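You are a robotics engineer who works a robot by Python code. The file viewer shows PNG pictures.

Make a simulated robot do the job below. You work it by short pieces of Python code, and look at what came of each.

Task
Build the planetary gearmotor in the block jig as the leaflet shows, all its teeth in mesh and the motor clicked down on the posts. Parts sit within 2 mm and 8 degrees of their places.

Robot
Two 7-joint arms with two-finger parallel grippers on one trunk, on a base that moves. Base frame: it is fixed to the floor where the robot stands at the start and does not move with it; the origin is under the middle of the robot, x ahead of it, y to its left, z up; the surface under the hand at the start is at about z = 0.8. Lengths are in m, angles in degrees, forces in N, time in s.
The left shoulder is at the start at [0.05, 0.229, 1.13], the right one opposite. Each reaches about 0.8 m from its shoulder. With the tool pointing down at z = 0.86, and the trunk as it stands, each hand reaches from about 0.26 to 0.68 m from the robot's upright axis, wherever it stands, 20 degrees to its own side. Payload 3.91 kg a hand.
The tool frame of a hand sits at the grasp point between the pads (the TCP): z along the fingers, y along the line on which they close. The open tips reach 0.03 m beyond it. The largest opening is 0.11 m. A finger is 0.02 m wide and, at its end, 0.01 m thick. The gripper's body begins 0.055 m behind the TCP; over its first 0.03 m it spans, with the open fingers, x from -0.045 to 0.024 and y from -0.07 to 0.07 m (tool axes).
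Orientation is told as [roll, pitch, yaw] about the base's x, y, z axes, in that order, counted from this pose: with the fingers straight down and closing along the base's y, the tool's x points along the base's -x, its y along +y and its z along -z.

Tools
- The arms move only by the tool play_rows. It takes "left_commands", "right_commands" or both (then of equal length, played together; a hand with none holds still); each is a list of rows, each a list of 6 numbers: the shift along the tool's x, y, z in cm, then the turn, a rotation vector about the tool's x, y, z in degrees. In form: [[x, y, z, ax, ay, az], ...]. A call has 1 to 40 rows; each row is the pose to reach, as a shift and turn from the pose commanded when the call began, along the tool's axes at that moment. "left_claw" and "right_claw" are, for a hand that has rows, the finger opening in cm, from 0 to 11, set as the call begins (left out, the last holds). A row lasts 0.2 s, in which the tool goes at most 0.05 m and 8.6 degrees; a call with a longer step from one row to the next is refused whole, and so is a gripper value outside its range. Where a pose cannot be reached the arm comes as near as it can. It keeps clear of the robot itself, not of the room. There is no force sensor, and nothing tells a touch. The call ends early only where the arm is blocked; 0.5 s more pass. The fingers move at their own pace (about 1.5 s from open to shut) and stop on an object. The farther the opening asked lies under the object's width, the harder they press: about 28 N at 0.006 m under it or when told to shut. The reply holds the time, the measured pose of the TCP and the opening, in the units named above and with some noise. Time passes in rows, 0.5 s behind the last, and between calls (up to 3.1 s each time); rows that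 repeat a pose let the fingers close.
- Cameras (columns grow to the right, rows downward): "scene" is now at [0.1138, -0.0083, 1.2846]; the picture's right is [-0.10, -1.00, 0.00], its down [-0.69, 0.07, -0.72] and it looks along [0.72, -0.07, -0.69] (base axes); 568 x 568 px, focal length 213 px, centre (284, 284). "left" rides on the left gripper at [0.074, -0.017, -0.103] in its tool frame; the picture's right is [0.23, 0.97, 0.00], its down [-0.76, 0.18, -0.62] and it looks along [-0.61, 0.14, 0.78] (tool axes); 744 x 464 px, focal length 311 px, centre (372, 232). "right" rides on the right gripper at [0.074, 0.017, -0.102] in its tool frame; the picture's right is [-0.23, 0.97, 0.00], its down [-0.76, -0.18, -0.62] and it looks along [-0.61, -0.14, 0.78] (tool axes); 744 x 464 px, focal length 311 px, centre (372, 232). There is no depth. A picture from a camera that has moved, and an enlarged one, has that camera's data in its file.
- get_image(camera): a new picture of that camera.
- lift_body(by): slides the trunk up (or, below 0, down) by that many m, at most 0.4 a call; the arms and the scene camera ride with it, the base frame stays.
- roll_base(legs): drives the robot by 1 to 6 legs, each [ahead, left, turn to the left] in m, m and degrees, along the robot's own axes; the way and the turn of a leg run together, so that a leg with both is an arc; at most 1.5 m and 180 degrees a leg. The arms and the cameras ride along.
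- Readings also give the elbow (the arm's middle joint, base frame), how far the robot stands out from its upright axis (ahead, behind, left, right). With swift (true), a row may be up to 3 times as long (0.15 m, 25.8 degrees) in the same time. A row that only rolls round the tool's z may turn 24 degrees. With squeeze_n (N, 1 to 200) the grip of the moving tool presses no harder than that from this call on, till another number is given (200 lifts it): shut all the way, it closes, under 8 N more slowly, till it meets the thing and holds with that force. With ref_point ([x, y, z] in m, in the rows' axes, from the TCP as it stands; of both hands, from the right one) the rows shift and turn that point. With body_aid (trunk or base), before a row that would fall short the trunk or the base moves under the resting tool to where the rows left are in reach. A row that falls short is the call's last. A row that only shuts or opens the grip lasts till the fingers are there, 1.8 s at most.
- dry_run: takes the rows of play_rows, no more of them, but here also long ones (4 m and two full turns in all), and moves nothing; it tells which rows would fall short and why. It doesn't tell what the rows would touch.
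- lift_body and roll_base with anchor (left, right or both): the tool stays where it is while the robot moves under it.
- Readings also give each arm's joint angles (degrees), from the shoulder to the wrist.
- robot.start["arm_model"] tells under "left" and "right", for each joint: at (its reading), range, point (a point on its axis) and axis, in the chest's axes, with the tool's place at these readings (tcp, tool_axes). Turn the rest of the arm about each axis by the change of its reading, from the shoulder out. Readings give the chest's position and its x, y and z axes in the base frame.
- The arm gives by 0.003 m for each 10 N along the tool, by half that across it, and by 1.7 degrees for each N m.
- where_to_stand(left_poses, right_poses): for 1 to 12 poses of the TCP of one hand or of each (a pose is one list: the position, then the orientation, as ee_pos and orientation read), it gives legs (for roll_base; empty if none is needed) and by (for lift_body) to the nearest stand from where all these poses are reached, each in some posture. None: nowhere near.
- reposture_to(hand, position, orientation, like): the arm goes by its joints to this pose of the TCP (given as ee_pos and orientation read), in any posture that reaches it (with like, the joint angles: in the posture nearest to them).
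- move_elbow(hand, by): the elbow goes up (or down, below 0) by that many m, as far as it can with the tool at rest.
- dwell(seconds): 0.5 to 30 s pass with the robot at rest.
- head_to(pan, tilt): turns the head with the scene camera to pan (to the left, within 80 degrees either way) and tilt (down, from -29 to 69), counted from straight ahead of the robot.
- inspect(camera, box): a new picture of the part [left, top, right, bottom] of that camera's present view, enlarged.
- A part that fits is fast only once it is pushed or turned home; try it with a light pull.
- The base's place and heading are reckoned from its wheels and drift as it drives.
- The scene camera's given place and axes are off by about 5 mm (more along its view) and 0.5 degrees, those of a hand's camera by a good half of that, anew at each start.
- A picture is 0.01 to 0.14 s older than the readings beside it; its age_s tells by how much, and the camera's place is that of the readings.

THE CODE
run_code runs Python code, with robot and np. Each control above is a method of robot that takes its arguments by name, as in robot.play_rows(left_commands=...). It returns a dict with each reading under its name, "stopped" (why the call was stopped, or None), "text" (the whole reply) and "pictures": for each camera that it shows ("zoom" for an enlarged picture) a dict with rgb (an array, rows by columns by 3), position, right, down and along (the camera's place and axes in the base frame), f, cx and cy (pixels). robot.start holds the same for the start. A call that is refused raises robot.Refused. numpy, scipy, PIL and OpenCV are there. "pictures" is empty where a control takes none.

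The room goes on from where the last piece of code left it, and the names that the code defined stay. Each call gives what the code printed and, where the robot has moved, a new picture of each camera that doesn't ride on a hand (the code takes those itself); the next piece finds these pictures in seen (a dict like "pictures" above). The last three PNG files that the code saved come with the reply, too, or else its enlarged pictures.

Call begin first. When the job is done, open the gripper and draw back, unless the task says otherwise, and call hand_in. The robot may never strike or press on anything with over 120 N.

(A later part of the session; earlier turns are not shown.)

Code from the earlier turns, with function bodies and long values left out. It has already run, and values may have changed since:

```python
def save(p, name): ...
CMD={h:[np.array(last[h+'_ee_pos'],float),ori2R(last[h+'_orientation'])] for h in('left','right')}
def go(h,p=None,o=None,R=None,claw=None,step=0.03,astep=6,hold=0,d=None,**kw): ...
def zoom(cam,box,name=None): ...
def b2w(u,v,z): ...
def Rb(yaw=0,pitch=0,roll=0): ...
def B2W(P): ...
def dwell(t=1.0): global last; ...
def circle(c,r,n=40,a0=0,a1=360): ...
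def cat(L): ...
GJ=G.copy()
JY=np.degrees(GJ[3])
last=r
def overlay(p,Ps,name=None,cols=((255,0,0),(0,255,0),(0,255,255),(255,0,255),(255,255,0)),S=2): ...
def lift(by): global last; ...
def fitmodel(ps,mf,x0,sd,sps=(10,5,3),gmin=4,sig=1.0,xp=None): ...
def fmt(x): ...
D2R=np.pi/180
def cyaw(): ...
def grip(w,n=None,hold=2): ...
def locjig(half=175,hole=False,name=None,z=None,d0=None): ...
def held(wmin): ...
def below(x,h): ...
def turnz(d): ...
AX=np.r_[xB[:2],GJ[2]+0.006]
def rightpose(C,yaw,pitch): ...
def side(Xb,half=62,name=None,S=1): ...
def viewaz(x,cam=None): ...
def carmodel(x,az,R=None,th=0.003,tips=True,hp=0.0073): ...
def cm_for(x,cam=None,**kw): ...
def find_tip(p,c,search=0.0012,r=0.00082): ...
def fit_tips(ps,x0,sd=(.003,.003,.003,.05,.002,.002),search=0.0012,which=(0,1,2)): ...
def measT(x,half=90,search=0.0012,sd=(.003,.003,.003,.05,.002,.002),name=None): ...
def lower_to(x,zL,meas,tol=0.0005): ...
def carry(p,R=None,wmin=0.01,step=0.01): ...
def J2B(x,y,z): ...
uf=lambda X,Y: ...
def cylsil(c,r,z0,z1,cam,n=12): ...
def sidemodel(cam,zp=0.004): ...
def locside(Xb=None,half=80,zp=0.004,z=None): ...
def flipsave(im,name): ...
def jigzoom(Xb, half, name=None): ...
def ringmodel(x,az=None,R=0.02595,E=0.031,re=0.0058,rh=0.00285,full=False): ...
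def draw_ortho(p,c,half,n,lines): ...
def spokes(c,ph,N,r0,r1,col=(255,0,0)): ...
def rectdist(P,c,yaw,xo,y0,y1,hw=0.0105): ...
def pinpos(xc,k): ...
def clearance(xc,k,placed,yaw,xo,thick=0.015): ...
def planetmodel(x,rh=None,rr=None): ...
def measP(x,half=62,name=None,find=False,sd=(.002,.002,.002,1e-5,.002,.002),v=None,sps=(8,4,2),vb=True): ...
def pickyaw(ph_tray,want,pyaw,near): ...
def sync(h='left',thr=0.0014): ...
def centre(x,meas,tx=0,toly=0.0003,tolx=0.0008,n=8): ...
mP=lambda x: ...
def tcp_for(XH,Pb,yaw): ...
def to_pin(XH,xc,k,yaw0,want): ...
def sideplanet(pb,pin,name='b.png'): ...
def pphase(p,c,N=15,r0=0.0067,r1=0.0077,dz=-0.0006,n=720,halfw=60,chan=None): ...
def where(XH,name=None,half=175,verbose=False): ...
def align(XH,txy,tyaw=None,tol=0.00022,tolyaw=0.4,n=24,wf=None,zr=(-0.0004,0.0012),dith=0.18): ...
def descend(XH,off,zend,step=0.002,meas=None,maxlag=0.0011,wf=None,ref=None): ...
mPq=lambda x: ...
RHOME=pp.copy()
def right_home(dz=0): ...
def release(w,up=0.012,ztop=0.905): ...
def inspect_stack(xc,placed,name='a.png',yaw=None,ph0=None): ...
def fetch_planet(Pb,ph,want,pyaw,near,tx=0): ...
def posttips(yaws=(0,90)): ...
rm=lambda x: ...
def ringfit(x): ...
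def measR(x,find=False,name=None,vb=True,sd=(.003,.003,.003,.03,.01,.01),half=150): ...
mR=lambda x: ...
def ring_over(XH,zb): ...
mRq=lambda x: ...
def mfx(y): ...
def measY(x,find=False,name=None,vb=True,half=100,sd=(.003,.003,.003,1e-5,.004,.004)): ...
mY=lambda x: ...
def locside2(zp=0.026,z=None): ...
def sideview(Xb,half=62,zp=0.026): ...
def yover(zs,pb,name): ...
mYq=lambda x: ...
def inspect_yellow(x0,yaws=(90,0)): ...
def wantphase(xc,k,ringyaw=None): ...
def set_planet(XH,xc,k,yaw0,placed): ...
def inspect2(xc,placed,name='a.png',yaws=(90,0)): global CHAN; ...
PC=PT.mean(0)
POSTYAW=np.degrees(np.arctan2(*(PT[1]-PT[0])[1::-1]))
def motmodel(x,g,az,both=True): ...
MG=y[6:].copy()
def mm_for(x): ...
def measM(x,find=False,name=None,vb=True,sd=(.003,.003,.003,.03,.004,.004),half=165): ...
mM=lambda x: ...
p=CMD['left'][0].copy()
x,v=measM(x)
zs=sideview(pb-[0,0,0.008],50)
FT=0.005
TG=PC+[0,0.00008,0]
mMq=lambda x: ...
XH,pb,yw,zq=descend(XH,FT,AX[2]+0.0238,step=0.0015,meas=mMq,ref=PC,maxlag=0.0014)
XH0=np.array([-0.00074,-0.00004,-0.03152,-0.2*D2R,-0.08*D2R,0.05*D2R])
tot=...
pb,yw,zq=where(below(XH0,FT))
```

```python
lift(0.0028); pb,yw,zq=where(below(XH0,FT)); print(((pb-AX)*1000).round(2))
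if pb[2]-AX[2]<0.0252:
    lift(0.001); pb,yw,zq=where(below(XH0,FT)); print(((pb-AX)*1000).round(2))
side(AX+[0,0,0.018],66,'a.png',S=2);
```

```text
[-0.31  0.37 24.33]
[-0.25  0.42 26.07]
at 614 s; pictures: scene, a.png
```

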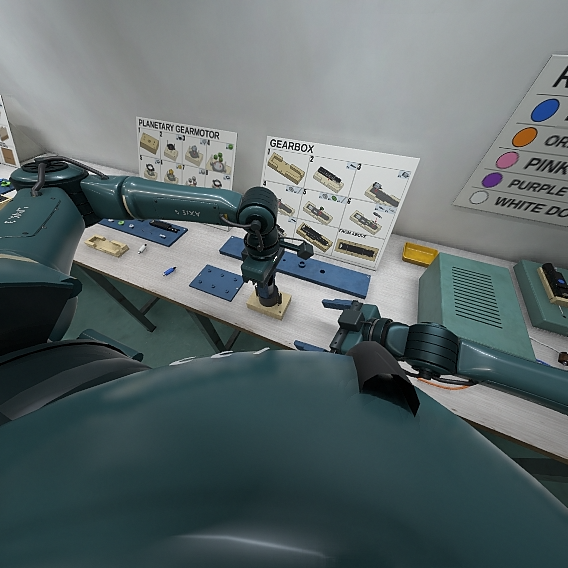

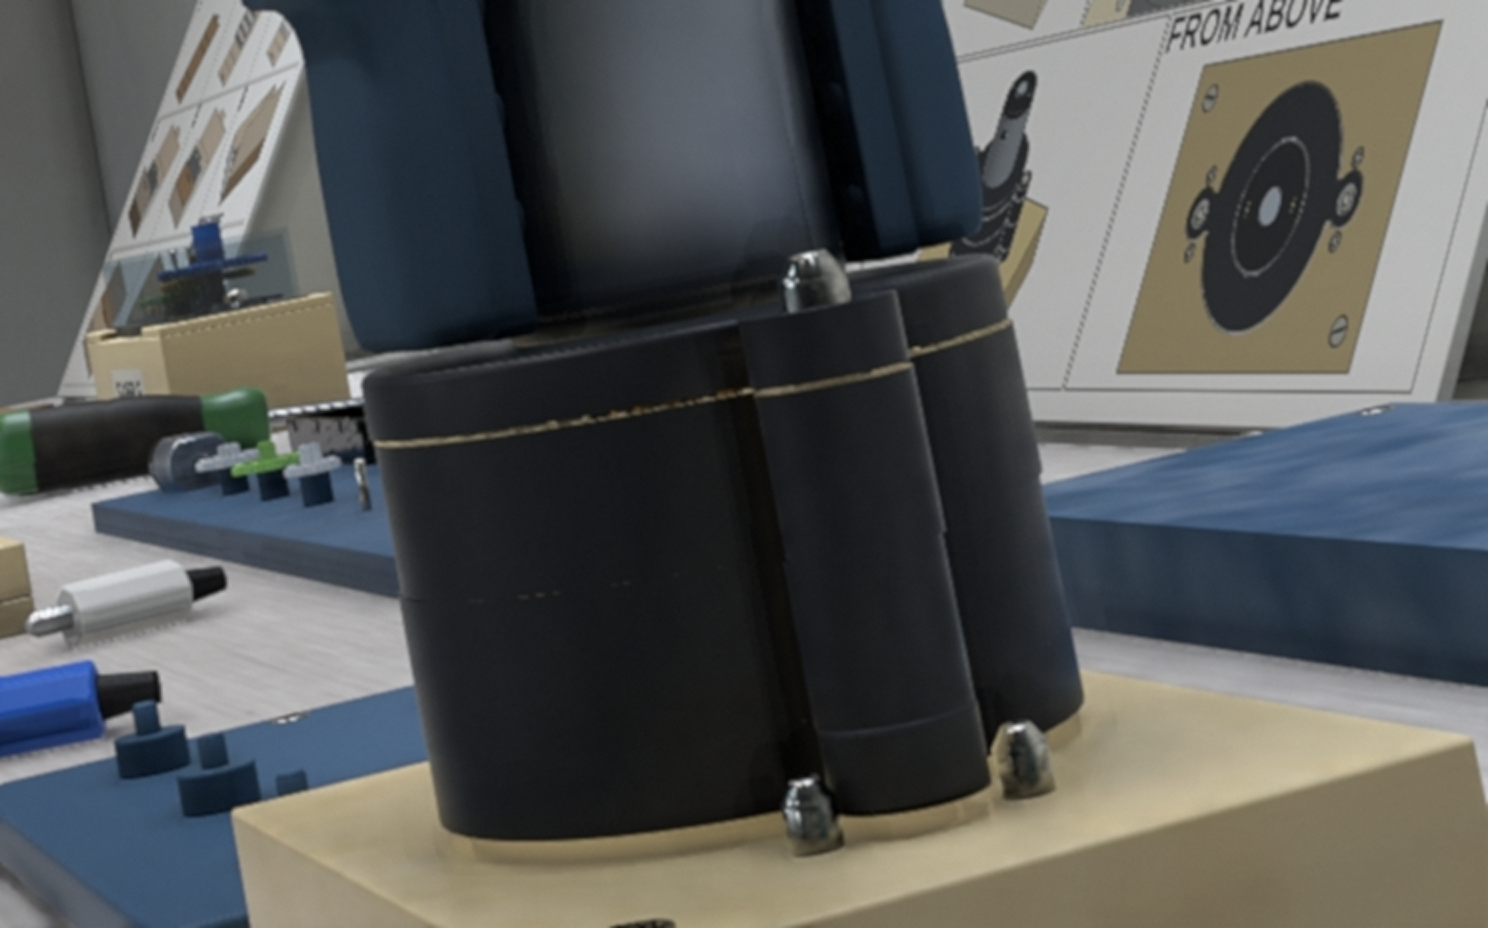

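```python
lift(-0.002); lift(-0.0015); pb,yw,zq=where(below(XH0,FT)); print(((pb-AX)*1000).round(2))
grip(4.6,hold=3); lift(0.02); sync(); p=CMD['left'][0].copy(); p[2]=0.96; go('left',p=p,step=0.012,verbose=False)
go('left',p=b2w(AX[0]-0.02,AX[1],0.96),R=Rb(0),claw=11,hold=2,verbose=False); right_home(-0.01)
zq,d,q=locjig(130); print(q); x0=np.r_[PC[:2],AX[2]+0.0293,POSTYAW*D2R,0,0]; az=viewaz(x0,zq)
xf,q=fitmodel(zq,lambda y:motmodel(y,MG,az),x0,[.001,.001,.001,.02,.01,.01],sps=(3,2),gmin=2); print('motor vs jig',fmt(xf-np.r_[GJ[:3],(90+JY)*D2R,0,0]),q)
save(zq,'a.png'); side(AX+[0,0,0.025],95,'b.png',S=2);
```

```text
[-0.33  0.31 24.13]
width 0.0463 t 616.2
(143, 157)
motor vs jig [-0.17  0.09 34.76  0.01 -0.03 -0.  ] (133, 200)
at 623 s; pictures: scene, a.png, b.png
```

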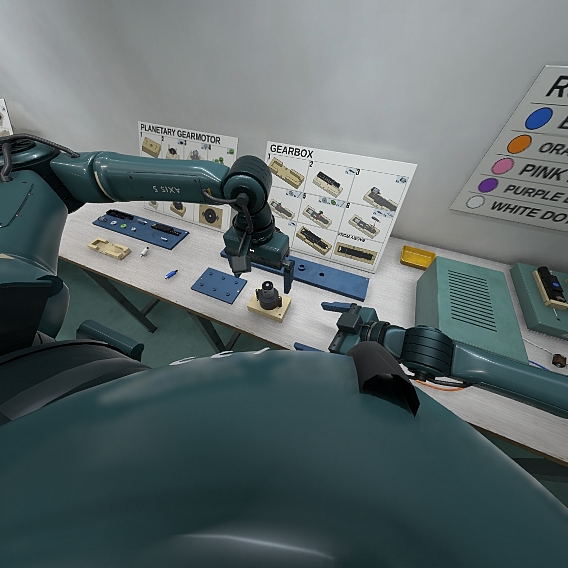

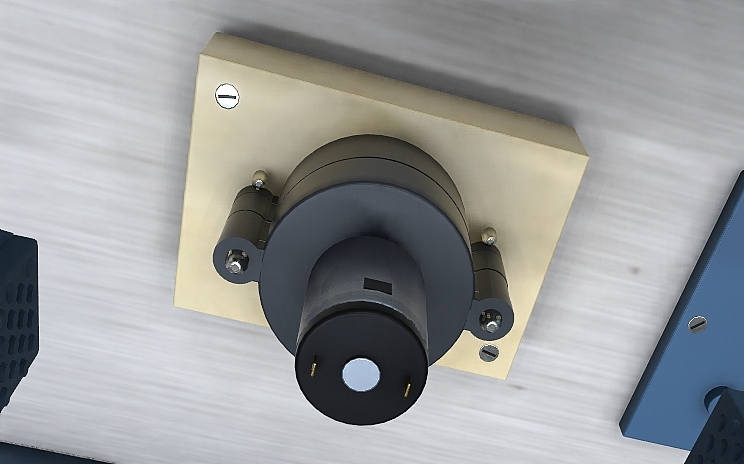

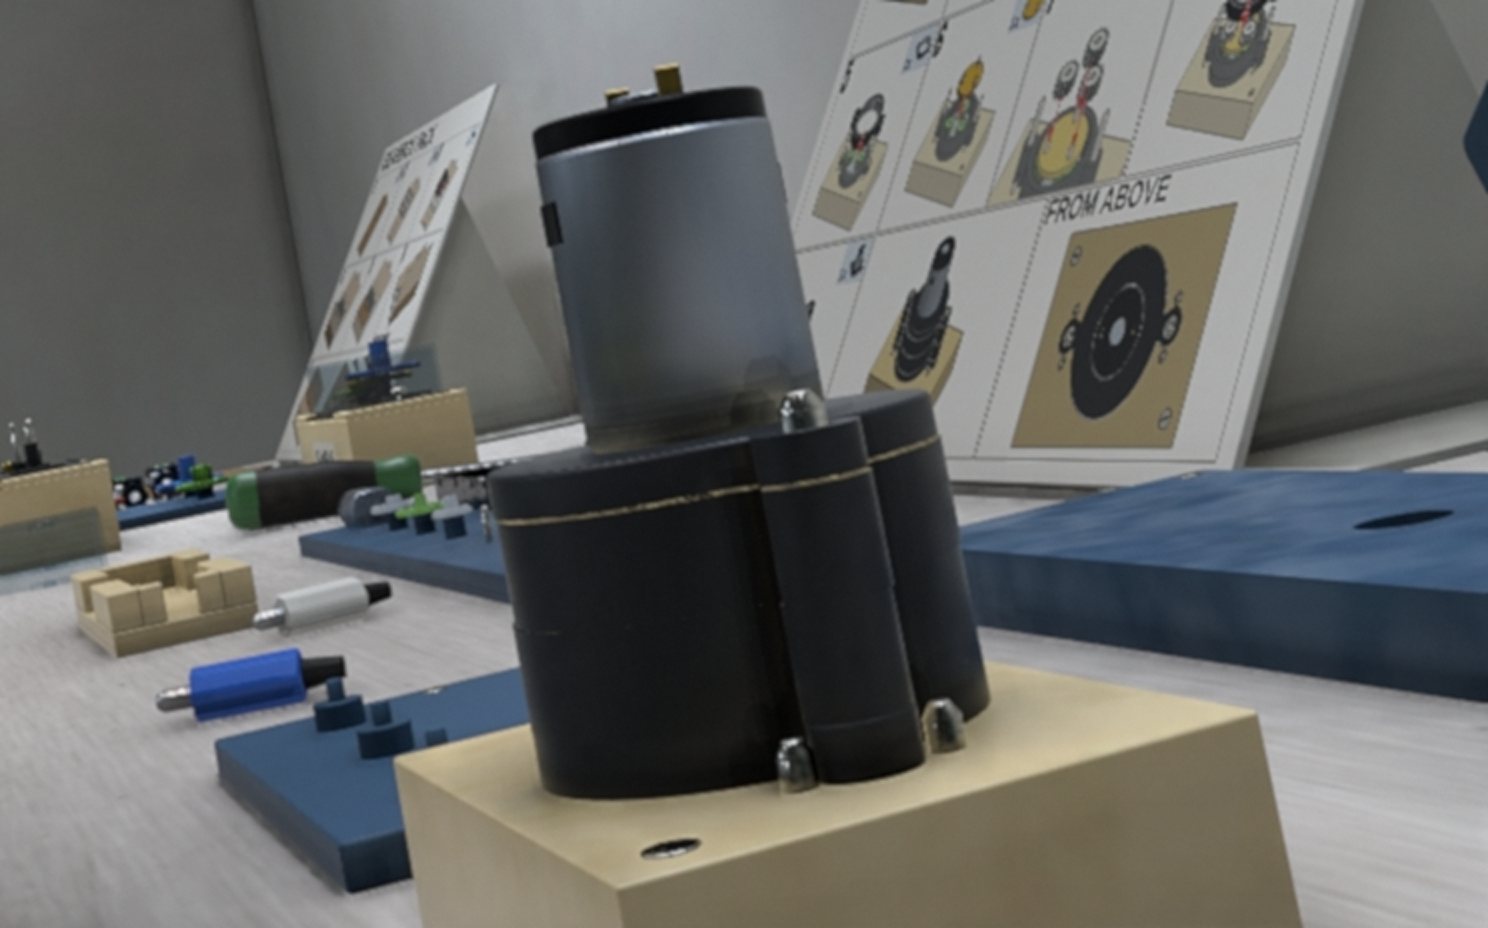

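```python
sync(); go('left',p=b2w(0.50,0.12,1.02),verbose=False); go('left',p=b2w(0.48,0.30,1.04))
sync('right'); go('right',p=RHOME+[0,0,0.07],verbose=False); go('right',p=b2w(0.53,-0.17,1.03),R=Rb(50,-20),verbose=False); go('right',p=b2w(0.50,-0.34,1.06),R=Rb(0))
dwell(2.0)
zoom('scene',[180,225,390,345],'a.png'); zoom('scene',[235,265,305,330],'b.png');
```

```text
left t 625.7 pos [0.5391 0.1732 1.0395] ori [-0.4, 0.0, -14.6] w 0.1096 err mm [-0.4  2.  -0.5] deg [-0.39  0.1  -0.2 ]
right t 631.0 pos [ 0.4002 -0.4533  1.062 ] ori [0.0, 0.1, -14.2] w 0.1101 err mm [0.5 0.4 2. ] deg [0.02 0.1  0.2 ]
at 633 s; pictures: scene, a.png, b.png
```

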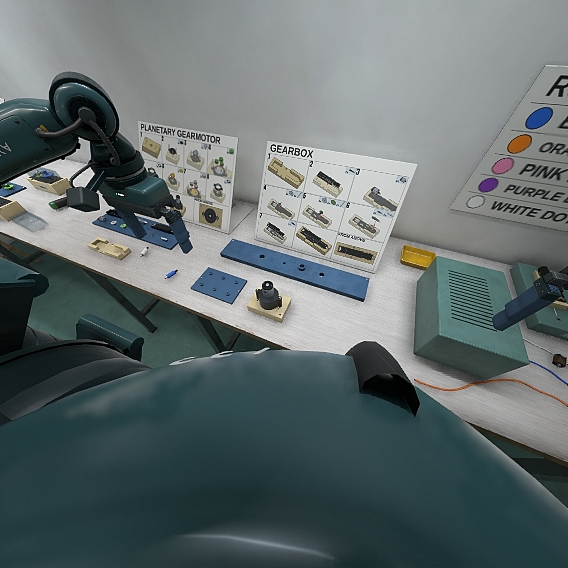

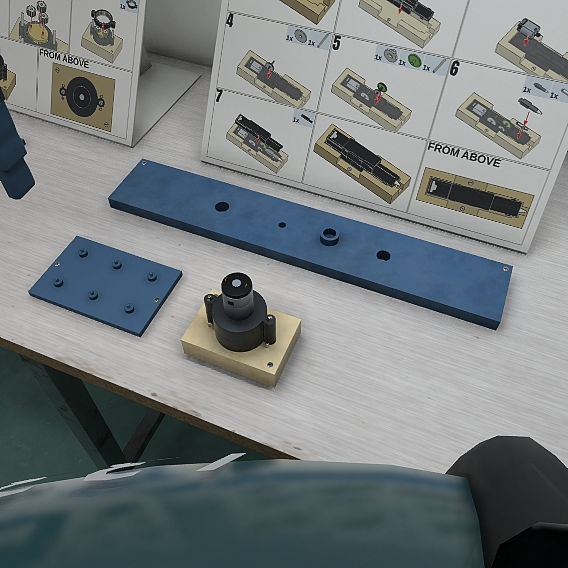

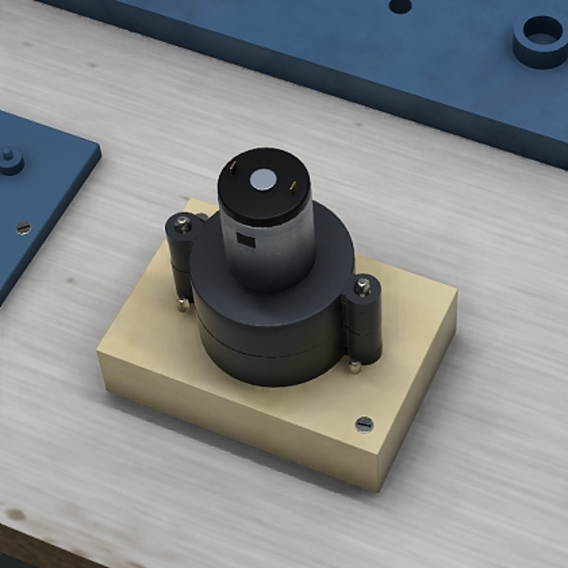

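Request:
hand_in()

```text
Handed in.
```

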